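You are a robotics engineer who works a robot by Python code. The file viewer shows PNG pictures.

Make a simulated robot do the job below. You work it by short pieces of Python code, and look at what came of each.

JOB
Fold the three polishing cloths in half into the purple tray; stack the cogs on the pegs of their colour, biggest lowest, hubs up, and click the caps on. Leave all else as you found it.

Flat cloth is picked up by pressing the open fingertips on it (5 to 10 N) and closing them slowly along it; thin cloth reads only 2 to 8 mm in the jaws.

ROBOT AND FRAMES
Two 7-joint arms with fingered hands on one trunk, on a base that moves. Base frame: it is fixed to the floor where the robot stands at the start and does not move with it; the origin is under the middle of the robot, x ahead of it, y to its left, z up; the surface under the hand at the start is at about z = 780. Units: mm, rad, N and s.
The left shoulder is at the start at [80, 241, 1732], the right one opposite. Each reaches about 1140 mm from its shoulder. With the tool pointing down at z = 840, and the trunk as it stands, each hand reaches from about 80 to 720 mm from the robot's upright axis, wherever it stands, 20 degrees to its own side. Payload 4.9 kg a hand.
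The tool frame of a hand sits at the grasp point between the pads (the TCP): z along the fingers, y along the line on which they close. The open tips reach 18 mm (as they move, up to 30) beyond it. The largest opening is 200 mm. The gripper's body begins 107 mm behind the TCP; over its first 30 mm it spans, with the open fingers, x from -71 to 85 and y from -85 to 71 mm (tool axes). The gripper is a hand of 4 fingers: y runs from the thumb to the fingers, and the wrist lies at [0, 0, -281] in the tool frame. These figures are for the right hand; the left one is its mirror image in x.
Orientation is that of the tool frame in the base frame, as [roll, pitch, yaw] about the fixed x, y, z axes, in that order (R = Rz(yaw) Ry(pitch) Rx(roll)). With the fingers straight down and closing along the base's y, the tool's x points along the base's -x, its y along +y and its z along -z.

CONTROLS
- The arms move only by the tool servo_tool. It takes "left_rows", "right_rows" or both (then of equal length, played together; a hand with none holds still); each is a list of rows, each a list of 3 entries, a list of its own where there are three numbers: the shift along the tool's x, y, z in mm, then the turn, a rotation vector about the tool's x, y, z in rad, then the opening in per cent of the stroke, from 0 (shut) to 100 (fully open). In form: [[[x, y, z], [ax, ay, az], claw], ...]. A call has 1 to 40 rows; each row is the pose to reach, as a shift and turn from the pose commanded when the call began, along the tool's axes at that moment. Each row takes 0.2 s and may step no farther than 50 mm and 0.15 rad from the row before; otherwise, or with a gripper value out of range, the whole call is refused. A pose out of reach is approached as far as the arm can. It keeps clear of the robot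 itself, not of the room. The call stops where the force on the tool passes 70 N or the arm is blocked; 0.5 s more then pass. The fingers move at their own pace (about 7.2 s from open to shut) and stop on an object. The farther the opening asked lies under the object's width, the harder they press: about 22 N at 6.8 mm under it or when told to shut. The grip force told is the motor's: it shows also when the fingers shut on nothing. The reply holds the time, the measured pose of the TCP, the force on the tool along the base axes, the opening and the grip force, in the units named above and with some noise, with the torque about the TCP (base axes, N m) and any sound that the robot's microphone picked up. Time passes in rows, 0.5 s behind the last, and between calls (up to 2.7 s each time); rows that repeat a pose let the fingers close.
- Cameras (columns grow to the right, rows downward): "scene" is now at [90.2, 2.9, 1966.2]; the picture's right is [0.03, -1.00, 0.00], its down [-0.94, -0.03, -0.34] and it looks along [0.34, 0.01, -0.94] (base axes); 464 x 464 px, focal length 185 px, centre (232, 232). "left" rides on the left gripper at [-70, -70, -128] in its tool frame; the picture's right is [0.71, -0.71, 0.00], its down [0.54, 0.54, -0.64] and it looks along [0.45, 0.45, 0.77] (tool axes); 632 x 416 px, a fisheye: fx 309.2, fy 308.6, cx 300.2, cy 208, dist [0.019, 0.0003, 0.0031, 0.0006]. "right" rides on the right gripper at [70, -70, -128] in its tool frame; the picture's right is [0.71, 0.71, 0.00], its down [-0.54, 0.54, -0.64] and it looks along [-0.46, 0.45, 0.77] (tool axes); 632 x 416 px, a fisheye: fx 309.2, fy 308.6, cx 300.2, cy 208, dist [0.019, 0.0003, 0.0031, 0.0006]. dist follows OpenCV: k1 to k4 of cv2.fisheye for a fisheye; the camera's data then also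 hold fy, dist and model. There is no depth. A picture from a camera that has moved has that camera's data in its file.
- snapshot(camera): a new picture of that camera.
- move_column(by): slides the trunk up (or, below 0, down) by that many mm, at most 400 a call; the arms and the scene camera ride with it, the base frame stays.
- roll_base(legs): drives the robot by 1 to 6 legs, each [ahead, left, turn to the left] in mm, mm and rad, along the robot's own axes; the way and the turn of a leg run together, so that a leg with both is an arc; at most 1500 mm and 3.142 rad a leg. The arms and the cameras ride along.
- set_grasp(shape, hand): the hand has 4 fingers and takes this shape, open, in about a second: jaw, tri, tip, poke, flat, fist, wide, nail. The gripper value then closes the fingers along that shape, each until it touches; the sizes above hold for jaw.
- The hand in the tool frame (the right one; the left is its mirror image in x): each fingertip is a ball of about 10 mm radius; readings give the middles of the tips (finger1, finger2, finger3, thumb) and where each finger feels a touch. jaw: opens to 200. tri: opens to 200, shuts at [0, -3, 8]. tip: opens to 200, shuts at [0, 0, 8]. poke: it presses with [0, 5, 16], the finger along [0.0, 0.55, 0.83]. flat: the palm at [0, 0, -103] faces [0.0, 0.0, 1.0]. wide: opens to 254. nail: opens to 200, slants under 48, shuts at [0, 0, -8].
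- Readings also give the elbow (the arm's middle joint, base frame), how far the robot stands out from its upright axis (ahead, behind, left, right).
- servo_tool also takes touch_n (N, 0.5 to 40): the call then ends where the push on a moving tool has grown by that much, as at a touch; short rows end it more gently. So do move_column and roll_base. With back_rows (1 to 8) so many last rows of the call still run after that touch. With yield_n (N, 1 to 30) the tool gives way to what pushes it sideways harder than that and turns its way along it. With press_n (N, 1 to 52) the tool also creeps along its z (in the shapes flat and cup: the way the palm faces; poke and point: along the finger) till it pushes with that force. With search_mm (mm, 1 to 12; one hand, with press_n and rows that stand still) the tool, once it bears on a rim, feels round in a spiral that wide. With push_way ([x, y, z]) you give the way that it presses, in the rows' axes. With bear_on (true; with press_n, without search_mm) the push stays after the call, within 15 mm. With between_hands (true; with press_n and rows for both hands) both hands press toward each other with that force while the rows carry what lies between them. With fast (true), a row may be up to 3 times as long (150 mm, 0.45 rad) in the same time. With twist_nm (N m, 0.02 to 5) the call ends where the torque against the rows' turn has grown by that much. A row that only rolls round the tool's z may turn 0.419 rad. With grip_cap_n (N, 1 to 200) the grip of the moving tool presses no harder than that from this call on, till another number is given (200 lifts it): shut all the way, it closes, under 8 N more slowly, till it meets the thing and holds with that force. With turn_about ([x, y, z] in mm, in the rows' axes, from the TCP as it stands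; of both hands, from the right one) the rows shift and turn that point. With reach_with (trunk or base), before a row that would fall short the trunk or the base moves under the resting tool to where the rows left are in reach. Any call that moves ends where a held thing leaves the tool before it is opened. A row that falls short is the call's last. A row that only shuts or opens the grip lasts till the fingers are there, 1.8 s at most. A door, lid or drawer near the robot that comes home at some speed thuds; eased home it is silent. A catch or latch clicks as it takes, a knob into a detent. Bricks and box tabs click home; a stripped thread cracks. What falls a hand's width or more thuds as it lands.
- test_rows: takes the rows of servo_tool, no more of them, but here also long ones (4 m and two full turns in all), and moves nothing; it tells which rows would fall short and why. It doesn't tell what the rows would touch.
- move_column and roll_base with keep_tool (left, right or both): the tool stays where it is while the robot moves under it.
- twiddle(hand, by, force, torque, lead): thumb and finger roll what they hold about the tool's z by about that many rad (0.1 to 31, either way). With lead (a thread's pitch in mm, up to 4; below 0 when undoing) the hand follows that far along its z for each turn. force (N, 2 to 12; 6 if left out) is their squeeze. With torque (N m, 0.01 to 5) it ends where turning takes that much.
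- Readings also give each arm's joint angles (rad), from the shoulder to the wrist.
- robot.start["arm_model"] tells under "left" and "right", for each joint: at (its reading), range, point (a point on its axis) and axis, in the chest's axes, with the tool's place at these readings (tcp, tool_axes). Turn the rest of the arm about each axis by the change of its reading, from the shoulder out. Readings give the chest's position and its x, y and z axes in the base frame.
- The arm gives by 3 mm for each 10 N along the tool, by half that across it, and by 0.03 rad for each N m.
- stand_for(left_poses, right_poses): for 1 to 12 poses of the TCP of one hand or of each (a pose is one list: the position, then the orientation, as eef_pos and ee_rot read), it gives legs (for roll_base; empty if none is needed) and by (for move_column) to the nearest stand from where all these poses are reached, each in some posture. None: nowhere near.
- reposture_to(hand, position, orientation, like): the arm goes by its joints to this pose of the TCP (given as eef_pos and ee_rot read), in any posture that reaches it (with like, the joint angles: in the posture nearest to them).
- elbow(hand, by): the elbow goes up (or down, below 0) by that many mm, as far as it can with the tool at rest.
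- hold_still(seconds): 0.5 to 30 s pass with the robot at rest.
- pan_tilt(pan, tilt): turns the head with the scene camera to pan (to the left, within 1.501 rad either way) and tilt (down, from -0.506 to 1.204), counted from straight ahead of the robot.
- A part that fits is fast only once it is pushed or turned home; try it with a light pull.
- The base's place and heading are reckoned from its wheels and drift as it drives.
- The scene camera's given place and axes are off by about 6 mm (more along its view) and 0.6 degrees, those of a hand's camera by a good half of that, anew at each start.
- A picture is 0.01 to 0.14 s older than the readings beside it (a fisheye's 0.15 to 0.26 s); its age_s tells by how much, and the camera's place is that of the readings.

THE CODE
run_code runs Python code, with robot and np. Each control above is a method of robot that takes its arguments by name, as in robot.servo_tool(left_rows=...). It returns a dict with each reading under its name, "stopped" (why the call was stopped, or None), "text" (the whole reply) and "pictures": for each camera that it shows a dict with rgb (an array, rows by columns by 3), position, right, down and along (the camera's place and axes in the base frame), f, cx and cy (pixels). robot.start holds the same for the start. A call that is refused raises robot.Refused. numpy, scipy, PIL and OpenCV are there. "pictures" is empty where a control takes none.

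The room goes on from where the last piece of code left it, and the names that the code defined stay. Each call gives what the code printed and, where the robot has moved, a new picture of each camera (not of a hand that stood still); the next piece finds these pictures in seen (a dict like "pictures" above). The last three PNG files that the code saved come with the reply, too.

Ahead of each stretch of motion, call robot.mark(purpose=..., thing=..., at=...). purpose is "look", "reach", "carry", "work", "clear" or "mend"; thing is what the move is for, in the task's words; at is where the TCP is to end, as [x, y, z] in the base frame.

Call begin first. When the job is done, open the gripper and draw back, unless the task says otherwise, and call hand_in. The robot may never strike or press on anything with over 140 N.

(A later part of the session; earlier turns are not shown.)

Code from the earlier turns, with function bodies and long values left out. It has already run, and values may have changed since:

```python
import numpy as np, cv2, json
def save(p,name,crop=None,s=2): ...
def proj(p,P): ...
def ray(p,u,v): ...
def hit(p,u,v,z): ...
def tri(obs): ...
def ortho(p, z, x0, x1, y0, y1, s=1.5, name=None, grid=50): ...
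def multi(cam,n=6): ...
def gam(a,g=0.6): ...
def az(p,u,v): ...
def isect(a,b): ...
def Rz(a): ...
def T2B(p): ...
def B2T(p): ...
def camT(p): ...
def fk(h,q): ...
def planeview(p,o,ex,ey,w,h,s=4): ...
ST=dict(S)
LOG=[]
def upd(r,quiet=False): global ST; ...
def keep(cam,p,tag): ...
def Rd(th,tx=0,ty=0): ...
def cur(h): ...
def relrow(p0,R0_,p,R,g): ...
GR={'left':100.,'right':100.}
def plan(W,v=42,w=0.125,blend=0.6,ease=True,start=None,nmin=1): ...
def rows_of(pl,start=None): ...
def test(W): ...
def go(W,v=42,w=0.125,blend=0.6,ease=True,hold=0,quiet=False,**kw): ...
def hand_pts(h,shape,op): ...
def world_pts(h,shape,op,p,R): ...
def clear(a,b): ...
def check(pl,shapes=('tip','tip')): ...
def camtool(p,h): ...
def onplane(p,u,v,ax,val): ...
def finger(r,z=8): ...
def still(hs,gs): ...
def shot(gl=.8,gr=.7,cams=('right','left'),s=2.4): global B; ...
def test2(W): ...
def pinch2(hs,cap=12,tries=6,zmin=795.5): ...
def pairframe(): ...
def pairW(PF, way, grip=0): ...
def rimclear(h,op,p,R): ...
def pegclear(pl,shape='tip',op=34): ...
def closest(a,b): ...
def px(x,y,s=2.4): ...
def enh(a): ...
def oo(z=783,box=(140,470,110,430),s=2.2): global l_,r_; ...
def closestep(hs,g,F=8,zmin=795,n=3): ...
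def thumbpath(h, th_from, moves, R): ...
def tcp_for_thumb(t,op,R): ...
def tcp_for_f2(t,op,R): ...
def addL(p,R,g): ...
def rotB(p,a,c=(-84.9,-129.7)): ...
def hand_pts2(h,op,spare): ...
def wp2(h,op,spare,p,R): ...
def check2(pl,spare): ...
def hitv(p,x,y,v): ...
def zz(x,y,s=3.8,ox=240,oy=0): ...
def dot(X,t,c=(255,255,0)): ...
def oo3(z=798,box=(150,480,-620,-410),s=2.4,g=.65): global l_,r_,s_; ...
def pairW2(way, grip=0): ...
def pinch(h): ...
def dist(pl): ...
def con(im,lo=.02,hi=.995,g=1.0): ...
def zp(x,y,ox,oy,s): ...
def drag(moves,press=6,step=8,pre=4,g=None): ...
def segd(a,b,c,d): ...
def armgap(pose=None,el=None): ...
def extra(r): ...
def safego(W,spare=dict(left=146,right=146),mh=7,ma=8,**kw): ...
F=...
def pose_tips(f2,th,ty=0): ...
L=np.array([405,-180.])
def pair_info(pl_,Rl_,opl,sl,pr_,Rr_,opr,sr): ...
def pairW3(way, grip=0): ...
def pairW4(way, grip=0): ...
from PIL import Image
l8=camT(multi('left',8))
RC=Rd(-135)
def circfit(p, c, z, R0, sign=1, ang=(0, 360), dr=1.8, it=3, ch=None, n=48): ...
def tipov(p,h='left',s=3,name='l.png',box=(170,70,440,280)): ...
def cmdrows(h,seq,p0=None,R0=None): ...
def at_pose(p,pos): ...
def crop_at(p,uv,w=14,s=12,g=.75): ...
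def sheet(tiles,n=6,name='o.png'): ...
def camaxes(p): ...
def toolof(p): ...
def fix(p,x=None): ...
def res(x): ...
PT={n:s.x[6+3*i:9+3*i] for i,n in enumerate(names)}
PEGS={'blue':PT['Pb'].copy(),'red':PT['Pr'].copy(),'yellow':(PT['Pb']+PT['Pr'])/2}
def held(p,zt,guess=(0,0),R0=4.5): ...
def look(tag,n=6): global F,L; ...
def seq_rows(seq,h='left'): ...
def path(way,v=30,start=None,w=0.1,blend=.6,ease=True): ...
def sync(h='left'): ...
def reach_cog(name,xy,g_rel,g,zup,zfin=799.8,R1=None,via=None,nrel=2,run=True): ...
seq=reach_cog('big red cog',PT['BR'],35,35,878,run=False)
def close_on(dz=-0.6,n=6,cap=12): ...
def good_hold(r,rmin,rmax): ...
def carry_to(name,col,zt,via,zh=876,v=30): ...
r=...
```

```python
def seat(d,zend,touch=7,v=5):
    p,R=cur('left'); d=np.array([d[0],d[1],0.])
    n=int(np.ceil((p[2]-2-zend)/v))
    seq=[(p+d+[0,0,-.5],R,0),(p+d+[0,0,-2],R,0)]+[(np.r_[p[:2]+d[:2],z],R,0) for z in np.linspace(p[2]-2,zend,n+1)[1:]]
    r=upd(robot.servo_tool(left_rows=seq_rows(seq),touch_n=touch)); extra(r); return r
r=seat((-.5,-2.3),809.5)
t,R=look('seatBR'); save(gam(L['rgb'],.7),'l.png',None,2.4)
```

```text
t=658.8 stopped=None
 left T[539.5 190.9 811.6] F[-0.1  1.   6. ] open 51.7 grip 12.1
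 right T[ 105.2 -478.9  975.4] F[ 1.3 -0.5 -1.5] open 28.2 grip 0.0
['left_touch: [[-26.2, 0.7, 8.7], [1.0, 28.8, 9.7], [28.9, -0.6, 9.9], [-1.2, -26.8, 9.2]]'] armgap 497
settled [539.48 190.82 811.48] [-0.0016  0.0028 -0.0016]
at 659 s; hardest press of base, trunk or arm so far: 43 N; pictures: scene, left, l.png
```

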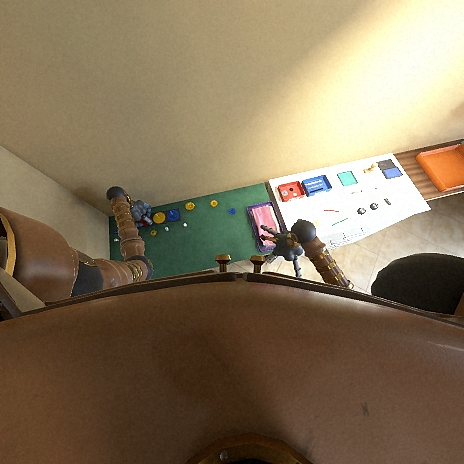

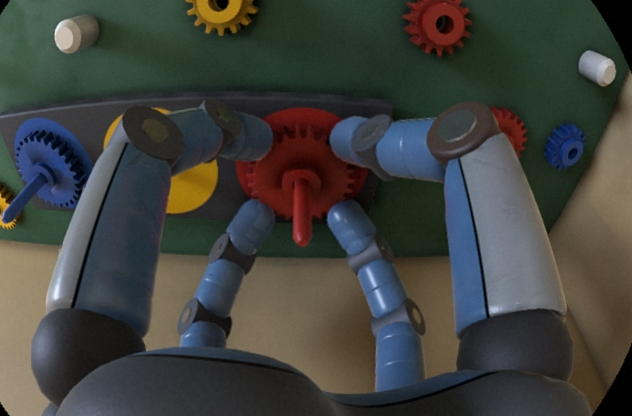

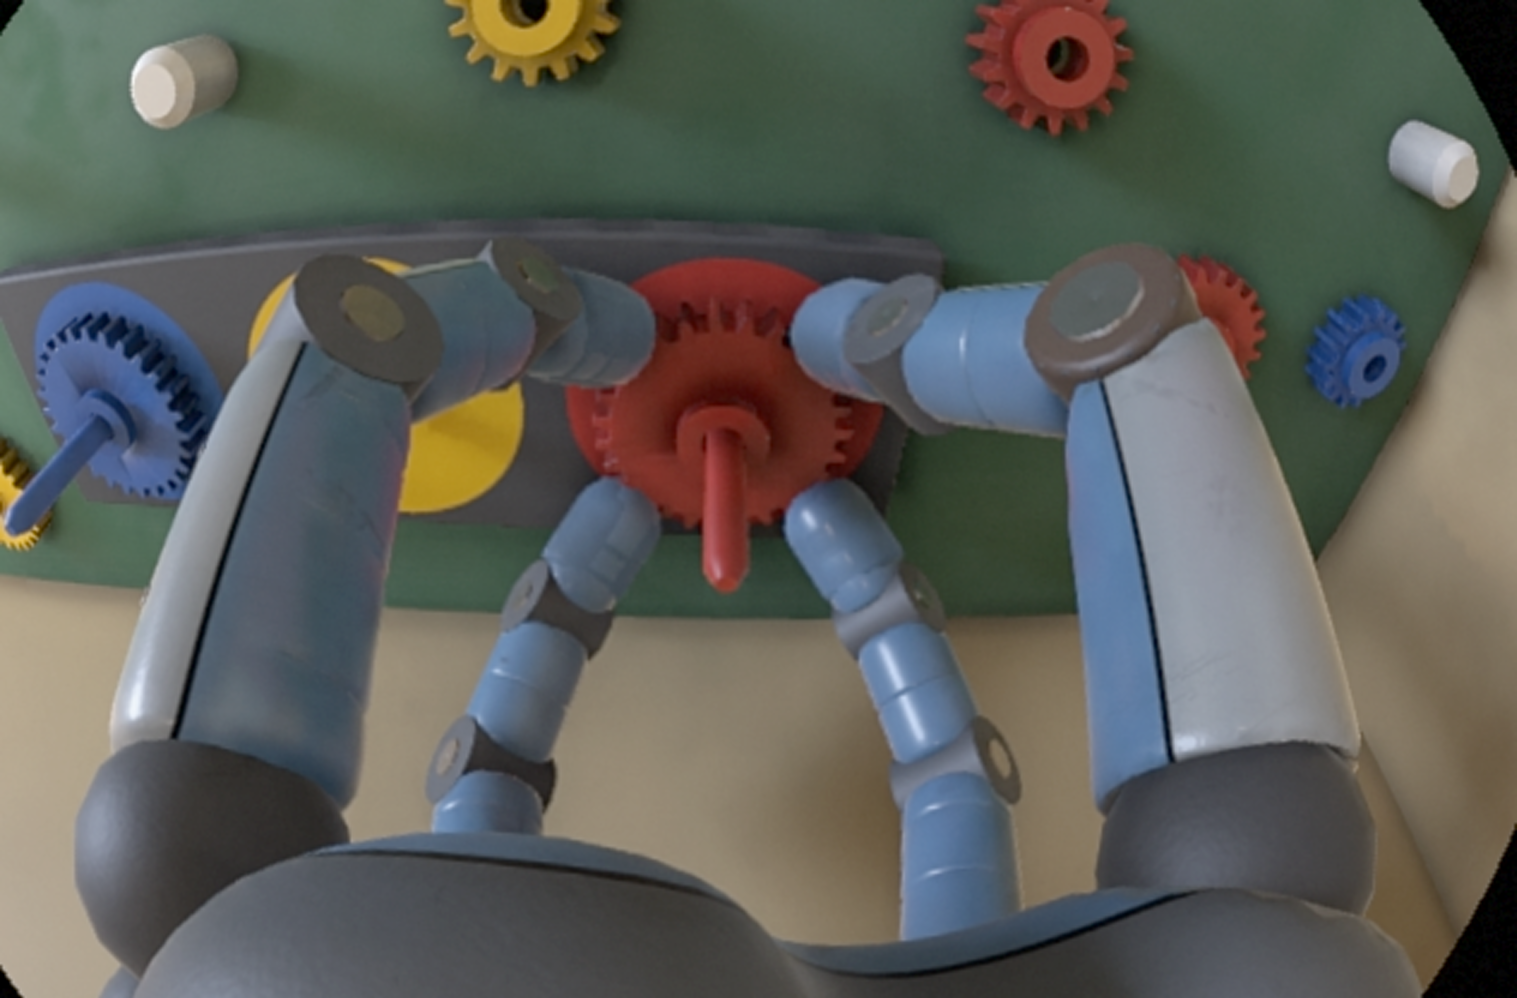

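```python
PEGS['red'][:2]=(541.0,190.8); PEGS['yellow'][:2]=(536.6,106.4); PEG={k:v[:2] for k,v in PEGS.items()}
byTag={e['tag']:e['p'] for e in LOG if e['cam']=='left'}
Fa=fix(byTag['overPr']); Fb=fix(byTag['seatBR'])
for n,a,b in (('SB',(1256,271),(1375,369)),('SR',(962,25),(1067,58)),('C3',(1312,108),(1463,184)),('C2',(285,47),(156,100))):
    X,e=tri([(Fa,a[0]/2.4-.3,a[1]/2.4-.3),(Fb,b[0]/2.4-.3,b[1]/2.4-.3)]); print(n,X.round(1),np.round(e,1))
    if n in('SB','SR'):
        for z in (796.5,798.5): print('  ',z,[circfit(f,hit(f,x[0]/2.4,x[1]/2.4,z),z,4.5,dr=2)[0].round(1) for f,x in ((Fa,a),(Fb,b))])
    else: print('  ',[hit(f,x[0]/2.4-.3,x[1]/2.4-.3,802.5).round(1) for f,x in ((Fa,a),(Fb,b))])
ia=ortho(Fa,780.5,400,650,230,460,s=3,grid=20); ib=ortho(Fb,780.5,400,650,230,460,s=3,grid=20)
Image.fromarray(gam(np.hstack([ia,ib]),.7)).save('o.png')
Fc=fix(byTag['atBR']); Fd=fix(l8)
Image.fromarray(gam(np.hstack([ortho(f,780.5,500,660,-200,20,s=3.3,grid=20) for f in (Fc,Fd)]),.7)).save('l.png')
```

```text
SB [517.  372.6 796.9] [0.2 0.2]
   796.5 [array([517.2, 373.7]), array([517.2, 372.8])]
   798.5 [array([516.5, 371.9]), array([516.2, 370.2])]
SR [456.4 255.6 795.7] [0.3 0.3]
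   796.5 [array([456.3, 255.4]), array([456.7, 255.3])]
   798.5 [array([456.2, 254.8]), array([456.6, 254.4])]
C3 [458.3 371.4 802.6] [0.8 0.8]
   [array([457.5, 371.5, 802.5]), array([459.1, 371.4, 802.5])]
C2 [453.6  71.4 797.4] [1. 1.]
   [array([452.5,  74.3, 802.5]), array([454.4,  75.9, 802.5])]
at 659 s; hardest press of base, trunk or arm so far: 43 N; pictures: o.png, l.png
```

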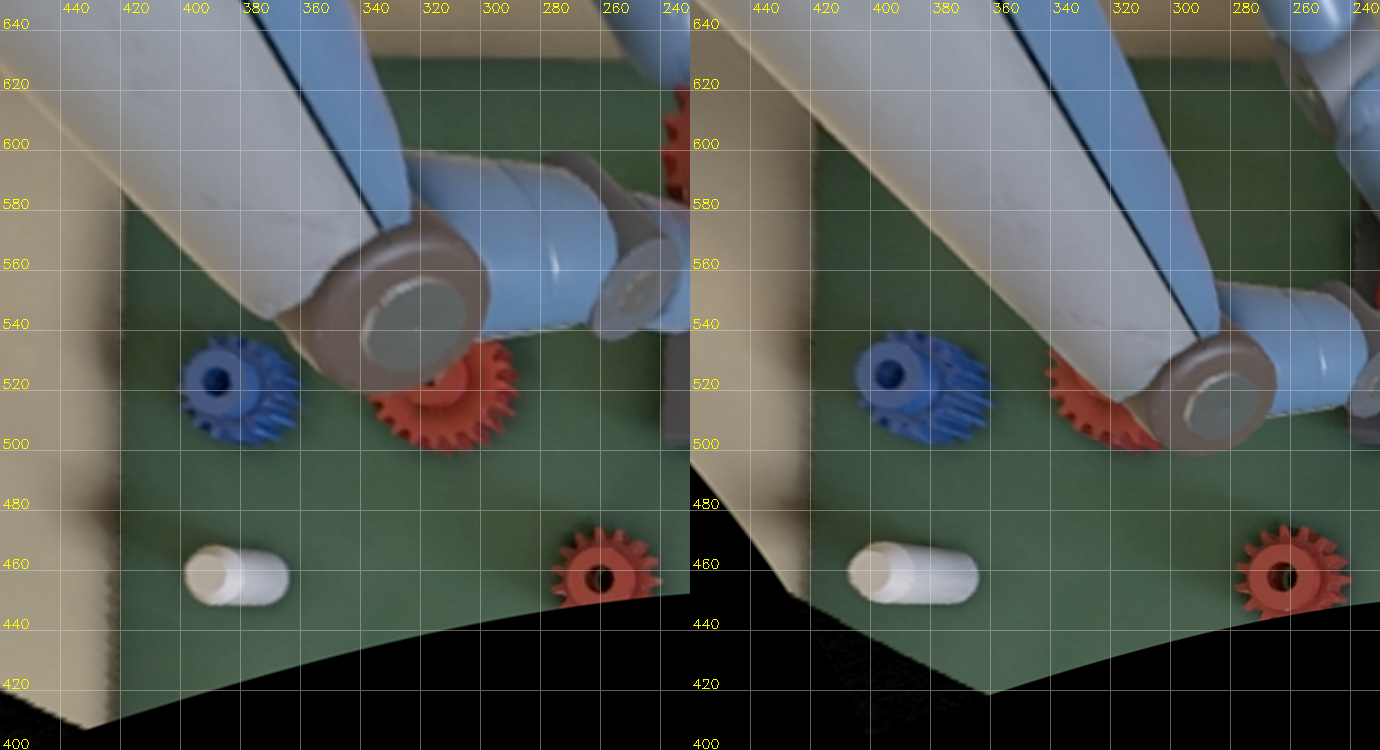

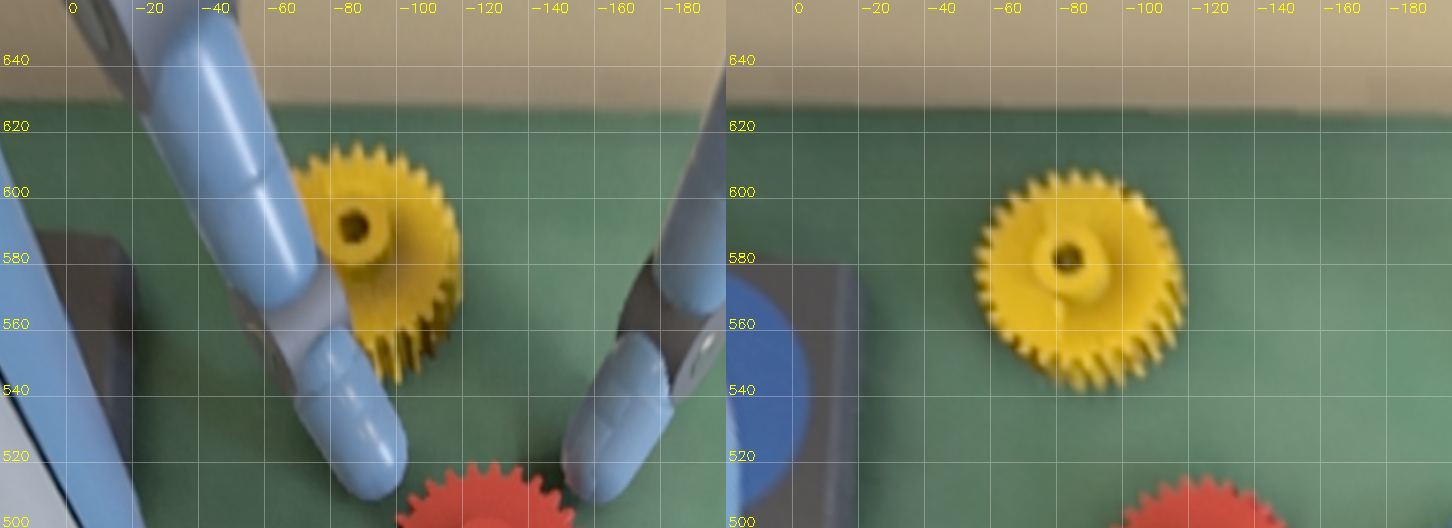

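```python
PT['SB']=np.array([517.2,372.8,796.5]); PT['SR']=np.array([456.4,255.4,796.5]); PT['SY']=np.array([449.7,154.6,796.5]); PT['C3']=np.array([458.3,371.4,802.5])
def seq_rows(seq,h='left'):
    p,R=cur(h); Ff=B2T(ST[h+'_ft_force']); p=p-[0,0,.3*max(Ff[2]-1.0,0)]
    return [relrow(p,R,q,Rq,g) for q,Rq,g in seq]
seq=reach_cog('medium red cog',PT['MR'],33,30,880,zfin=799.3,run=False); print(pegclear({'left':seq},'jaw',64)); 
print(robot.test_rows(left_rows=seq_rows(seq))['text'][:60]); check({'left':seq},('jaw','tip'))
r=reach_cog('medium red cog',PT['MR'],33,30,880,zfin=799.3); print(B2T(r['left_elbow']))
t,R=look('atMR'); print(circfit(F,PT['MR'],796,4.5,dr=2.5)); save(gam(L['rgb'],.8),'l.png',None,2.4)
```

```text
14.2213832553159
every row is in reach
left fingertips at the last pose, as n
rows 17 min hands/far wall/left wall/table [606.  21.  40.  -2.] [ 3  2 11 15]
t=662.3 stopped=None
 left T[521.  311.4 799.6] F[-1.4  1.1  4.4] open 60.2 grip 0.1
 right T[ 105.3 -478.6  975.4] F[ 0.8 -0.7 -1.7] open 28.2 grip 0.1
17 rows; mean F None touch [None, None, None, [1.9, -42.6, 19.6]] tips [[-39.2, -0.5, 8.0], [0.1, 39.5, 8.7], [38.6, -0.6, 8.0], [0.0, -40.0, 7.2]]
[ 156.45228048  142.77143949 1189.        ]
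settled [520.72 311.44 799.46] [ 0.0002 -0.0042 -0.0012]
(array([521.3447213 , 309.21161312]), np.float64(4.520179785550812), np.float64(0.10716966855338336))
at 662 s; hardest press of base, trunk or arm so far: 43 N; pictures: scene, left, l.png
```

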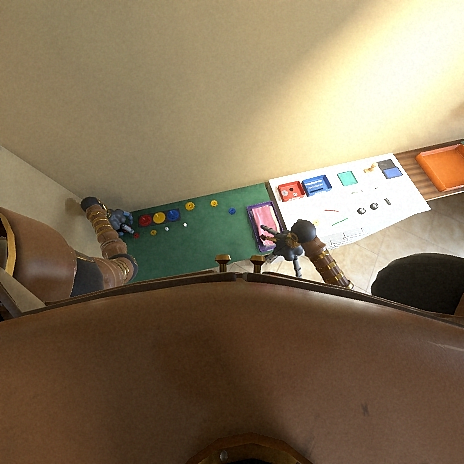

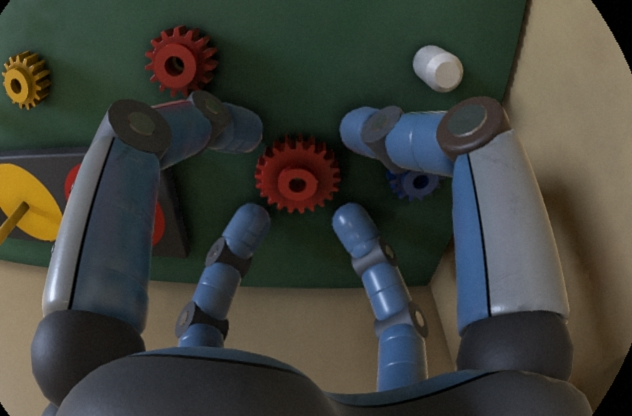

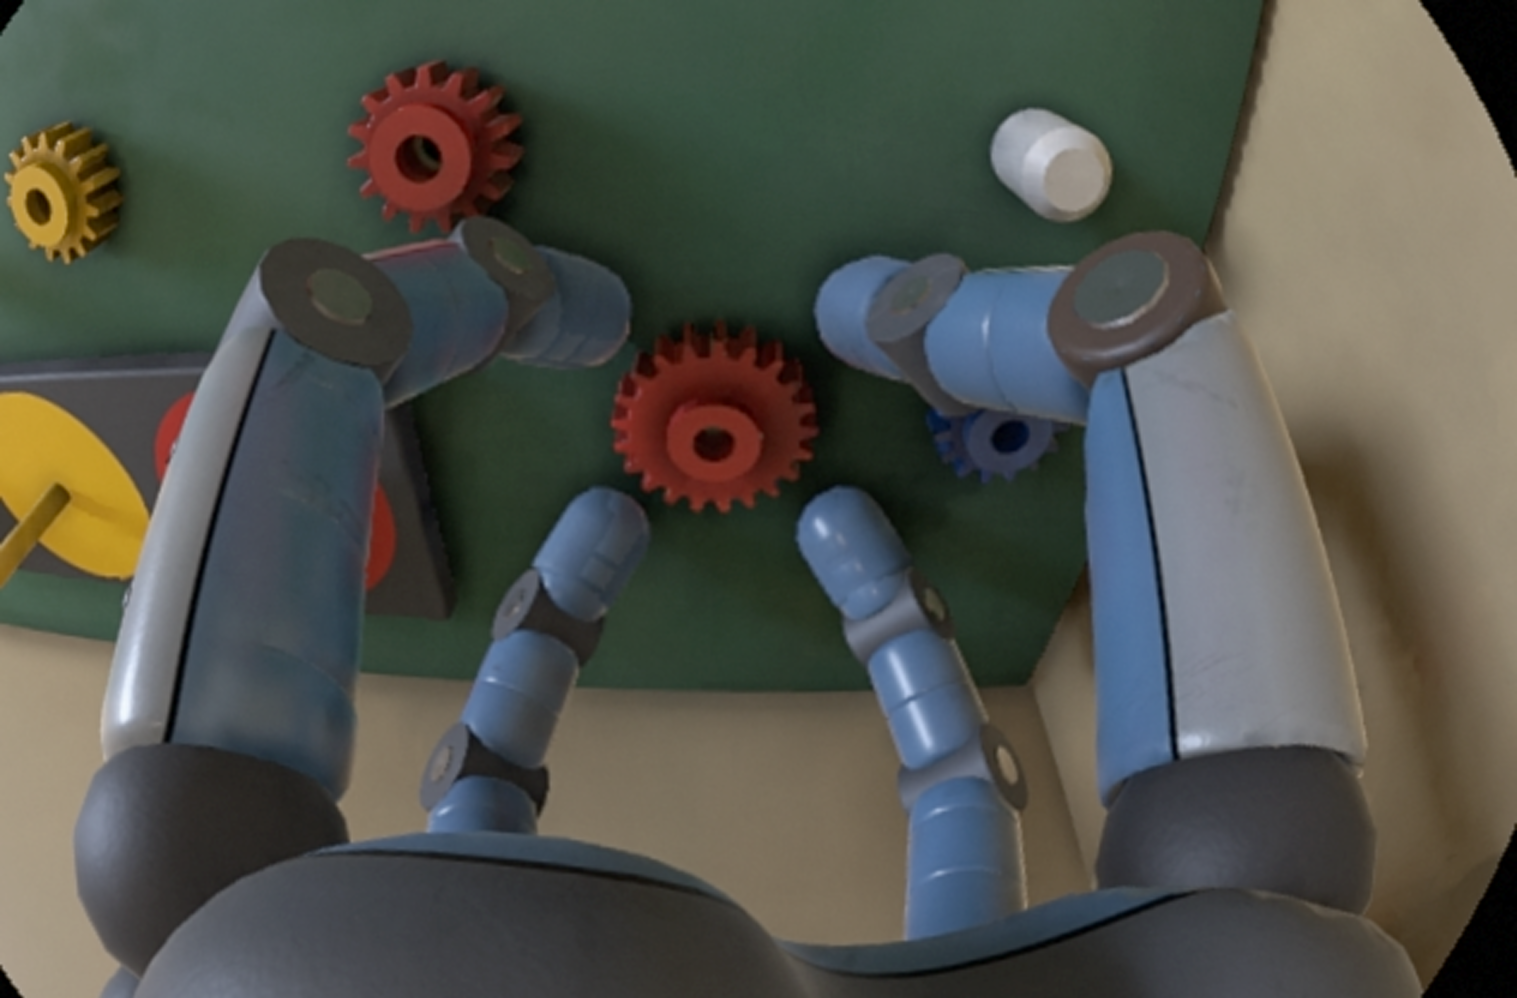

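```python
def close_on(dz=-0.6,n=6,cap=12,d=(0,0)):
    p,R=cur('left'); s=(R.T@np.array([d[0],d[1],-dz])).round(2).tolist()
    r=upd(robot.servo_tool(left_rows=[[s,[0,0,0],0.0]]*n,grip_cap_n=cap)); GR['left']=0
    print('tips',r['left_fingertips'],'touch',r.get('left_touch'),r.get('left_mean force')); return r
COL={'red':(1,-.5,-.5),'blue':(-.5,0,1),'yellow':(.5,.5,-.5)}
def over(col,zt=4.2,ang=(100,260)):
    t,R=look('over'+col); o,Rr,e=held(L,zt); b=t+R@o; c,Rd_,e2=circfit(F,PEGS[col],793,37.3,sign=-1,ang=ang,dr=3,ch=COL[col])
    print('bore T',b.round(2),round(Rr,2),round(e,2),'disc',c.round(2),round(Rd_,2),round(e2,2),'corr',(c-b[:2]).round(2))
    save(gam(L['rgb'],.7),'l.png',(150,40,450,270),4.5); return c-b[:2],(e<.3 and e2<.25 and abs(Rr-4.5)<.3 and abs(Rd_-37.3)<.7)
r=close_on(dz=-.7,d=(0.3,-1.5))
if good_hold(r,19.5,24.5):
    r=carry_to('medium red cog onto red peg','red',4.0,[(526,290,880)],zh=877)
    d,ok=over('red')
```

```text
t=664.0 stopped=None
 left T[521.3 310.  799.6] F[0.6 0.7 2.7] open 38.4 grip 12.0
 right T[ 105.4 -478.5  975.4] F[ 0.8 -0.8 -1.8] open 28.2 grip 0.0
tips [[-28.7, -0.7, 8.1], [0.3, 29.5, 8.1], [29.3, 0.2, 7.0], [0.5, -27.0, 7.3]] touch [[-21.3, -1.6, 9.9], [-0.7, 23.6, 10.1], [20.9, -0.1, 8.9], [1.4, -20.0, 9.5]] [-0.34, 0.91, 3.98]
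settled [521.37 310.11 799.61] [-0.0031 -0.004  -0.0009]
bore [0.37 0.99 4.  ] 4.57 0.11 touch centre [-0.2  1.8]
t=666.1 stopped=None
 left T[540.2 190.6 877.3] F[-0.2 -0.6  2.2] open 37.4 grip 12.4
 right T[ 105.4 -478.9  975.3] F[ 0.8 -0.6 -1.8] open 28.2 grip 0.0
touch [[-21.2, -0.5, 10.0], [-0.9, 23.2, 11.0], [21.9, 1.1, 9.4], [0.3, -19.2, 10.5]] elbow [ 135.   97. 1172.] target [540.  191.2 850.2]
settled [540.09 190.58 877.35] [ 0.0043 -0.0033 -0.0022]
bore T [541.1  189.76 873.15] 4.46 0.15 disc [541.   190.98] 37.21 0.07 corr [-0.1   1.22]
at 666 s; hardest press of base, trunk or arm so far: 43 N; pictures: scene, left, l.png
```

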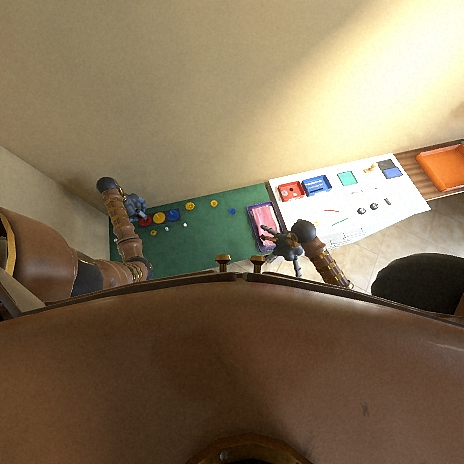

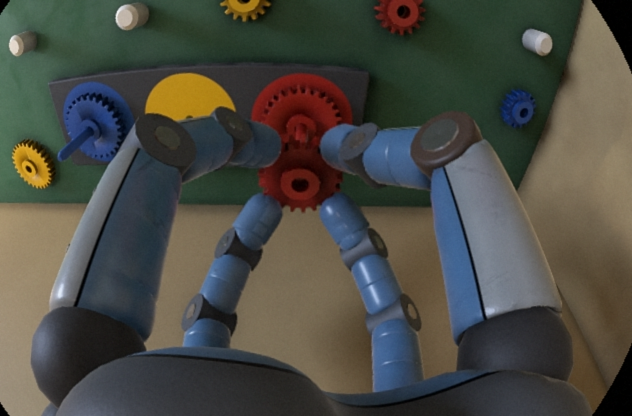

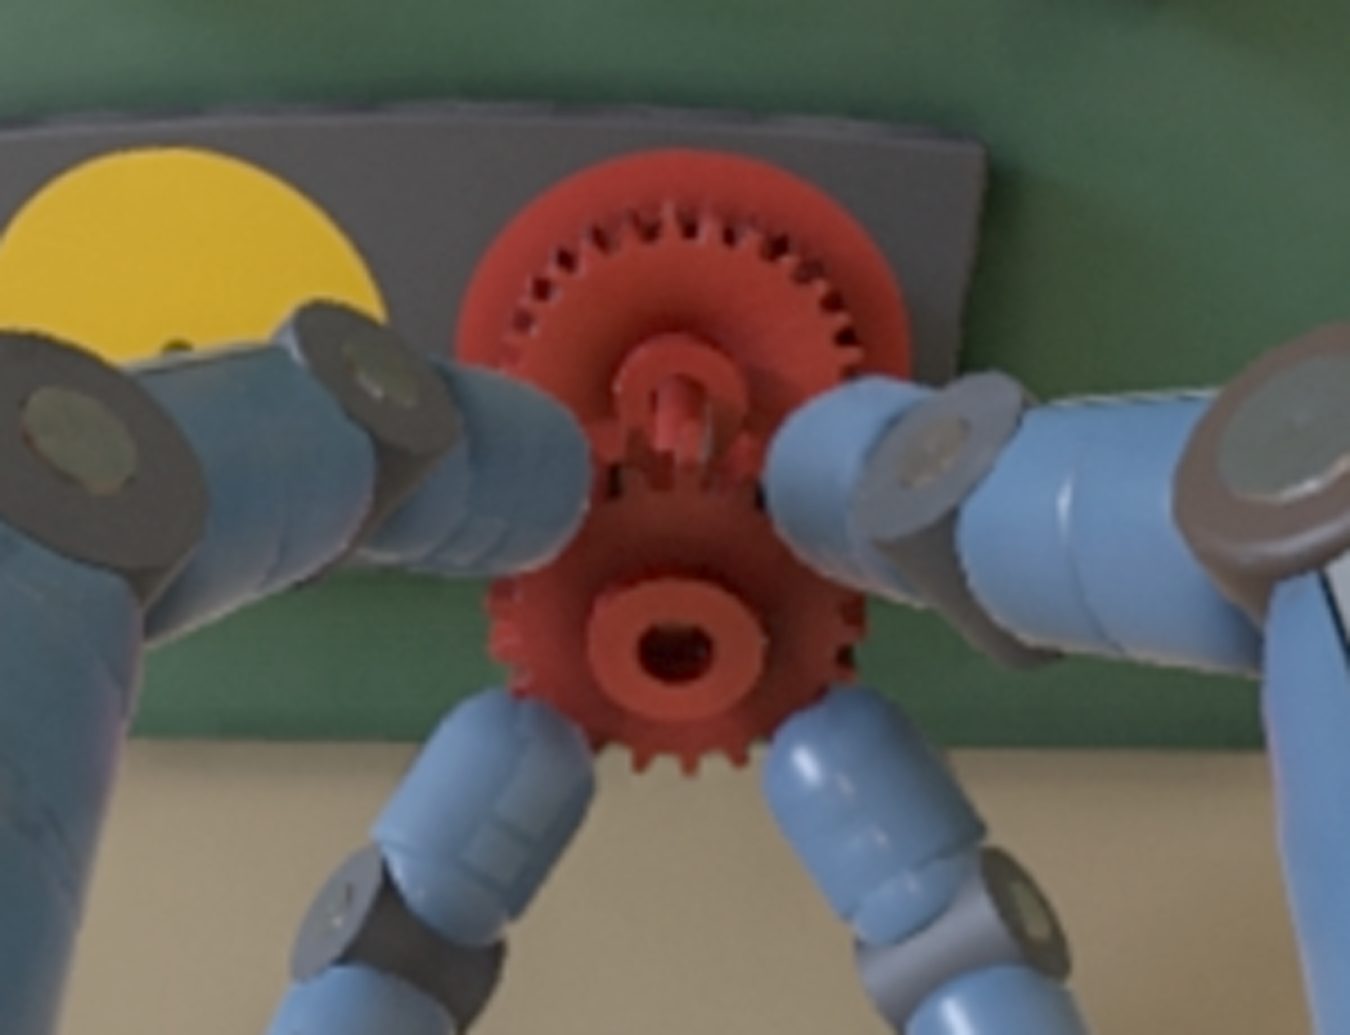

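```python
r=seat(d,826.0)
t,R=look('seatMR'); save(gam(L['rgb'],.7),'l.png',(150,40,450,270),4.5)
print(circfit(F,PT['SR'],796.5,4.5,dr=2.5))
```

```text
t=668.8 stopped=None
 left T[539.9 192.1 826.6] F[-0.7 -0.3  3.5] open 36.4 grip 8.2
 right T[ 105.3 -478.8  975.3] F[ 0.8 -0.6 -1.8] open 28.2 grip 0.0
['left_touch: [[-21.4, 0.4, 11.3], [0.6, 23.2, 10.4], [22.0, -0.1, 10.1], [0.8, -20.3, 10.1]]'] armgap 499
settled [539.82 192.14 826.55] [ 0.0029 -0.0046 -0.0017]
(array([456.6976501 , 254.76966347]), np.float64(4.481182009615517), np.float64(0.06200871532745))
at 669 s; hardest press of base, trunk or arm so far: 43 N; pictures: scene, left, l.png
```

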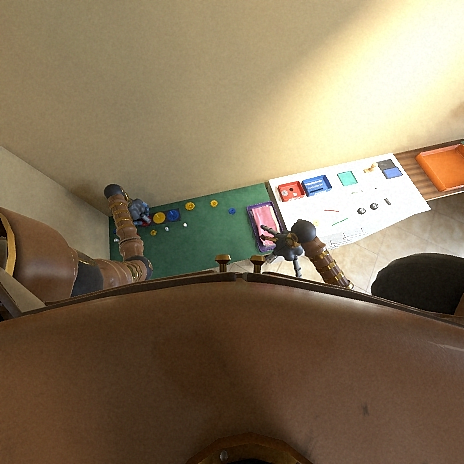

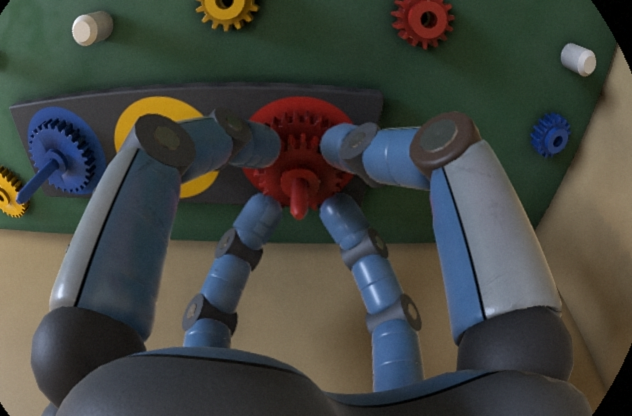

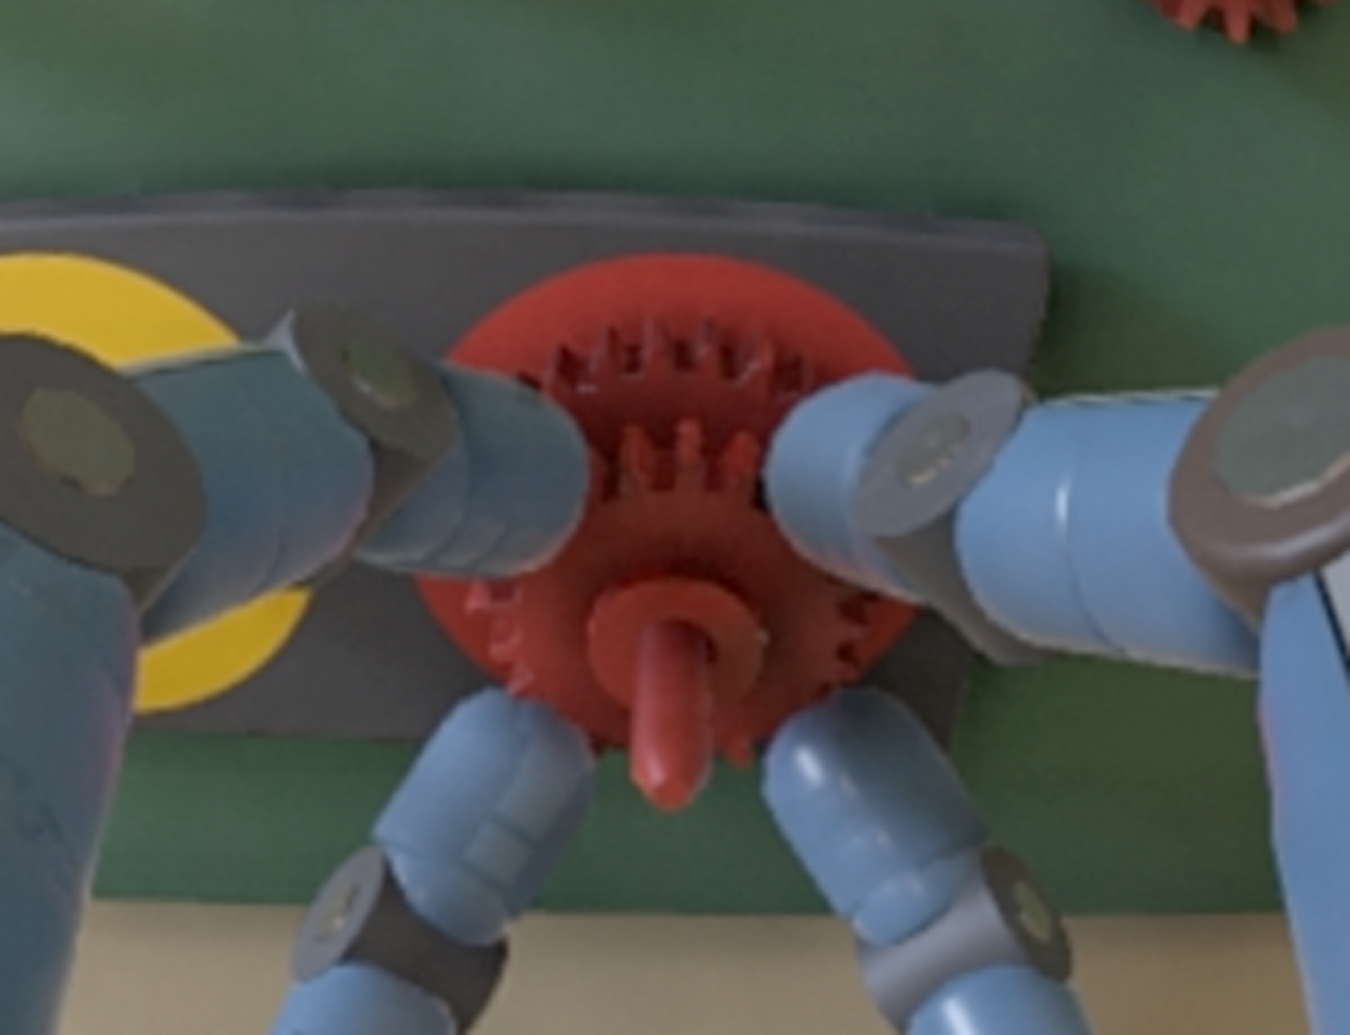

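```python
PT['SR'][:2]=(456.6,255.0)
seq=reach_cog('small red cog',PT['SR'],28,23,880,zfin=799.5,run=False); print(pegclear({'left':seq},'jaw',52))
r=reach_cog('small red cog',PT['SR'],28,23,880,zfin=799.5)
t,R=look('atSR'); c=circfit(F,PT['SR'],796,4.5,dr=2.5); print(c,c[0]-t[:2]); save(gam(L['rgb'],.8),'l.png',None,2.4)
```

```text
-1.244889761807535
t=673.2 stopped=None
 left T[456.7 255.1 800. ] F[-0.2  0.1  2.5] open 45.6 grip 0.0
 right T[ 105.2 -478.9  975.3] F[ 0.8 -0.6 -1.8] open 28.2 grip 0.0
16 rows; mean F None touch None tips [[-33.1, 0.0, 7.9], [0.8, 33.0, 7.2], [33.0, 0.2, 8.5], [-0.4, -32.9, 7.9]]
settled [456.58 255.11 799.84] [ 0.002  -0.0012 -0.0008]
(array([456.84440315, 256.16224208]), np.float64(4.533681126930494), np.float64(0.08792033381949776)) [0.26442758 1.05093598]
at 673 s; hardest press of base, trunk or arm so far: 43 N; pictures: scene, left, l.png
```

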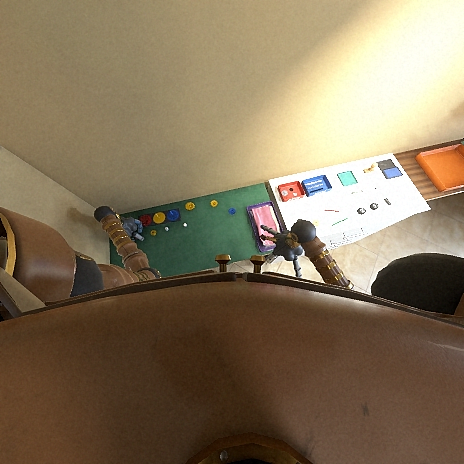

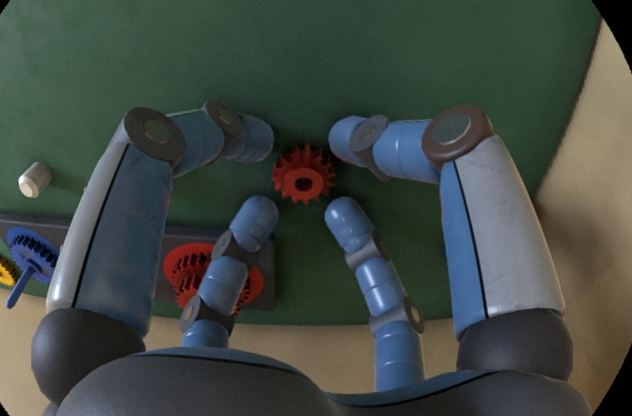

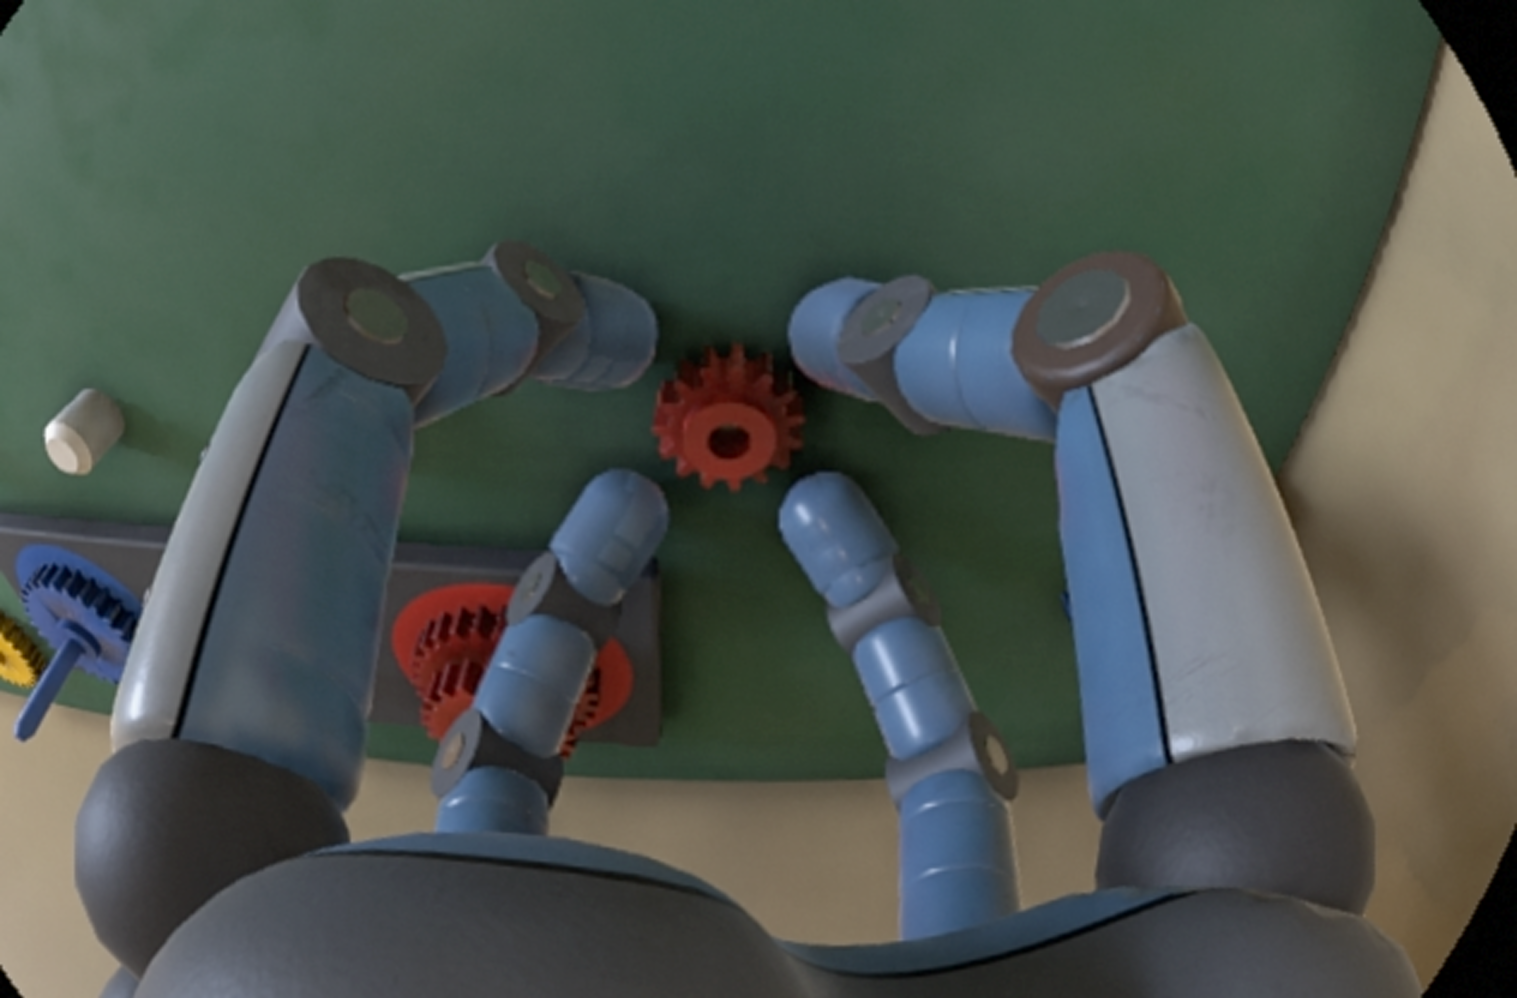

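```python
r=close_on(dz=0.1,d=(0.2,0.8))
if good_hold(r,13,19):
    t,R=look('held'); o,Rr,e=held(L,4.0); print(o,Rr,e)
    tgt=PEGS['red']-RC@np.r_[o[:2],0]; p,_=cur('left')
    robot.mark(purpose='carry',thing='small red cog onto red peg',at=T2B(np.array([*tgt[:2],842.])).tolist())
    seq=path([(p+[0,0,45],RC,0),((478,240,884),RC,0),((tgt[0],tgt[1],882),RC,0)],v=28,blend=.45)+[(np.r_[tgt[:2],877],RC,0)]*2
    def dense(seq):
        out=[]
        for a,b in zip(seq[:-1],seq[1:]):
            for s in np.linspace(0,1,6): out.append((a[0]*(1-s)+b[0]*s,b[1],b[2]))
        return out
    pc=pegclear({'left':dense(seq)},'jaw',28); print('peg clearance',pc)
    if pc>3:
        r=upd(robot.servo_tool(left_rows=seq_rows(seq))); print(r.get('left_touch'))
        d,ok=over('red')
```

```text
t=675.6 stopped=None
 left T[456.9 256.1 800.6] F[-0.5  0.5  5.2] open 24.5 grip 12.1
 right T[ 105.2 -478.9  975.3] F[ 0.9 -0.6 -1.8] open 28.2 grip 0.0
tips [[-22.2, 0.2, 7.0], [-1.4, 23.9, 9.5], [23.0, 0.4, 7.8], [0.7, -21.1, 7.6]] touch [[-15.6, 2.2, 10.2], [1.4, 18.6, 9.9], [16.6, 1.6, 10.2], [-0.3, -14.8, 9.9]] [-0.42, 0.16, 5.12]
settled [456.89 256.06 800.56] [ 0.0016  0.0001 -0.0005]
[0.03499403 1.18652188 3.99773043] 4.46020905653341 0.15660099002059927
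peg clearance 8.767012567587447
t=677.8 stopped=None
 left T[540.2 191.2 877.6] F[0. 0. 2.] open 22.8 grip 12.1
 right T[ 105.1 -478.8  975.4] F[ 0.6 -0.4 -2.2] open 28.2 grip 0.0
[[-15.2, -1.3, 17.5], [0.9, 12.0, 15.1], [15.6, -2.5, 16.2], [0.1, -13.2, 15.8]]
settled [540.13 191.33 877.48] [ 0.0023 -0.0019 -0.0012]
bore T [541.41 191.75 873.28] 3.98 0.95 disc [541.14 190.63] 37.28 0.08 corr [-0.27 -1.12]
at 678 s; hardest press of base, trunk or arm so far: 43 N; pictures: scene, left, l.png
```

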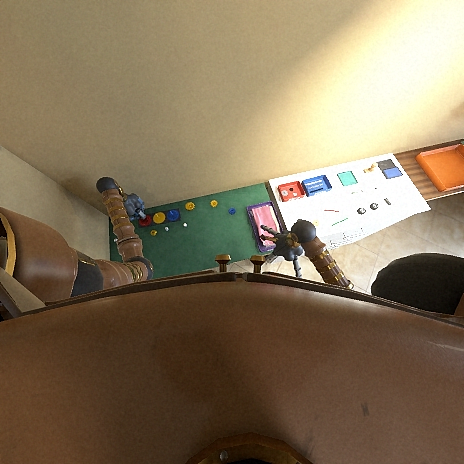

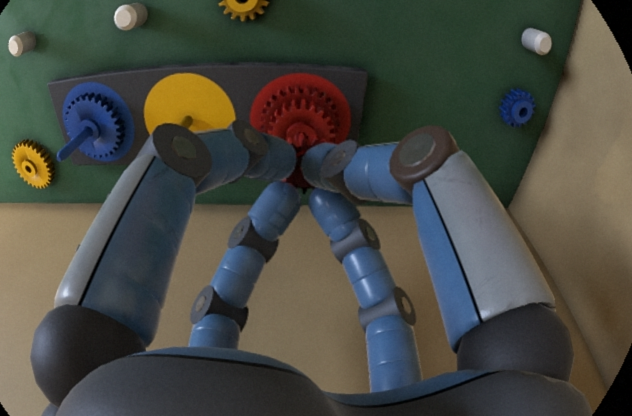

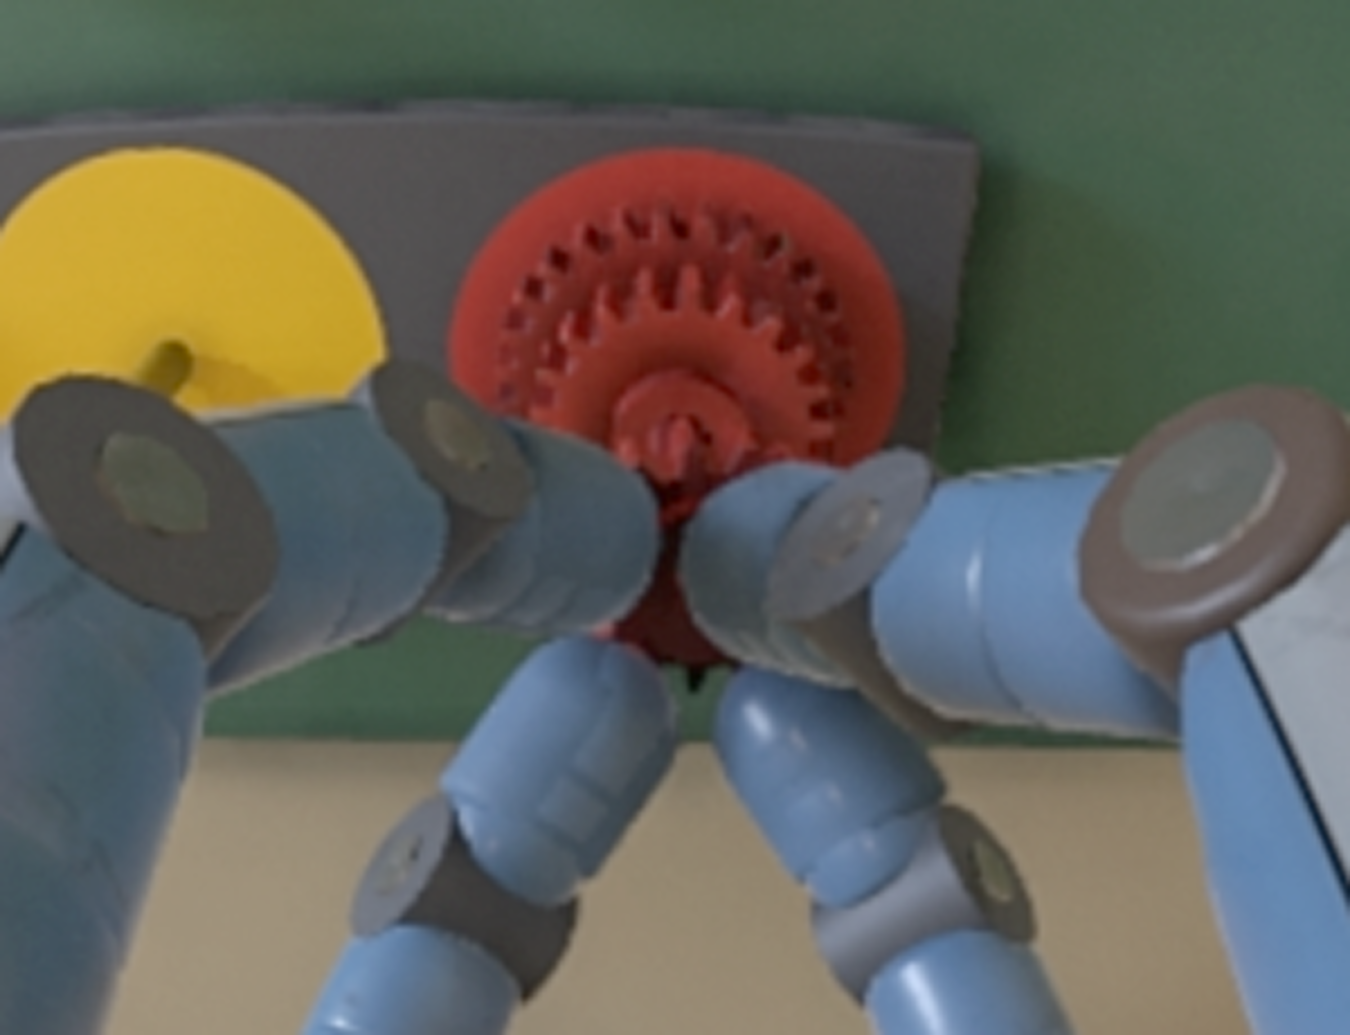

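```python
print(ST['left_fingertips'],ST['left_touch'])
t,R=toolof(L)
for zt in (15.5,17,18.5):
    a=hit(F,150+695/4.5-.4,40+690/4.5-.4,t[2]-zt); b=hit(F,150+683/4.5-.4,40+420/4.5-.4,t[2]-zt-9); print(zt,(a-t).round(1),(b-t).round(1))
save(gam(L['rgb'],.5),'l.png',(270,115,335,205),14)
```

```text
[[-18.1, 0.3, 6.0], [0.0, 15.0, 4.9], [17.9, -0.6, 6.3], [0.1, -14.1, 4.4]] [[-15.2, -1.3, 17.5], [0.9, 12.0, 15.1], [15.6, -2.5, 16.2], [0.1, -13.2, 15.8]]
15.5 [ 14.9   1.7 -15.5] [-18.7   0.1 -24.5]
17 [ 16.    1.7 -17. ] [-18.    0.1 -26. ]
18.5 [ 17.2   1.7 -18.5] [-17.3   0.1 -27.5]
at 678 s; hardest press of base, trunk or arm so far: 43 N; pictures: l.png
```

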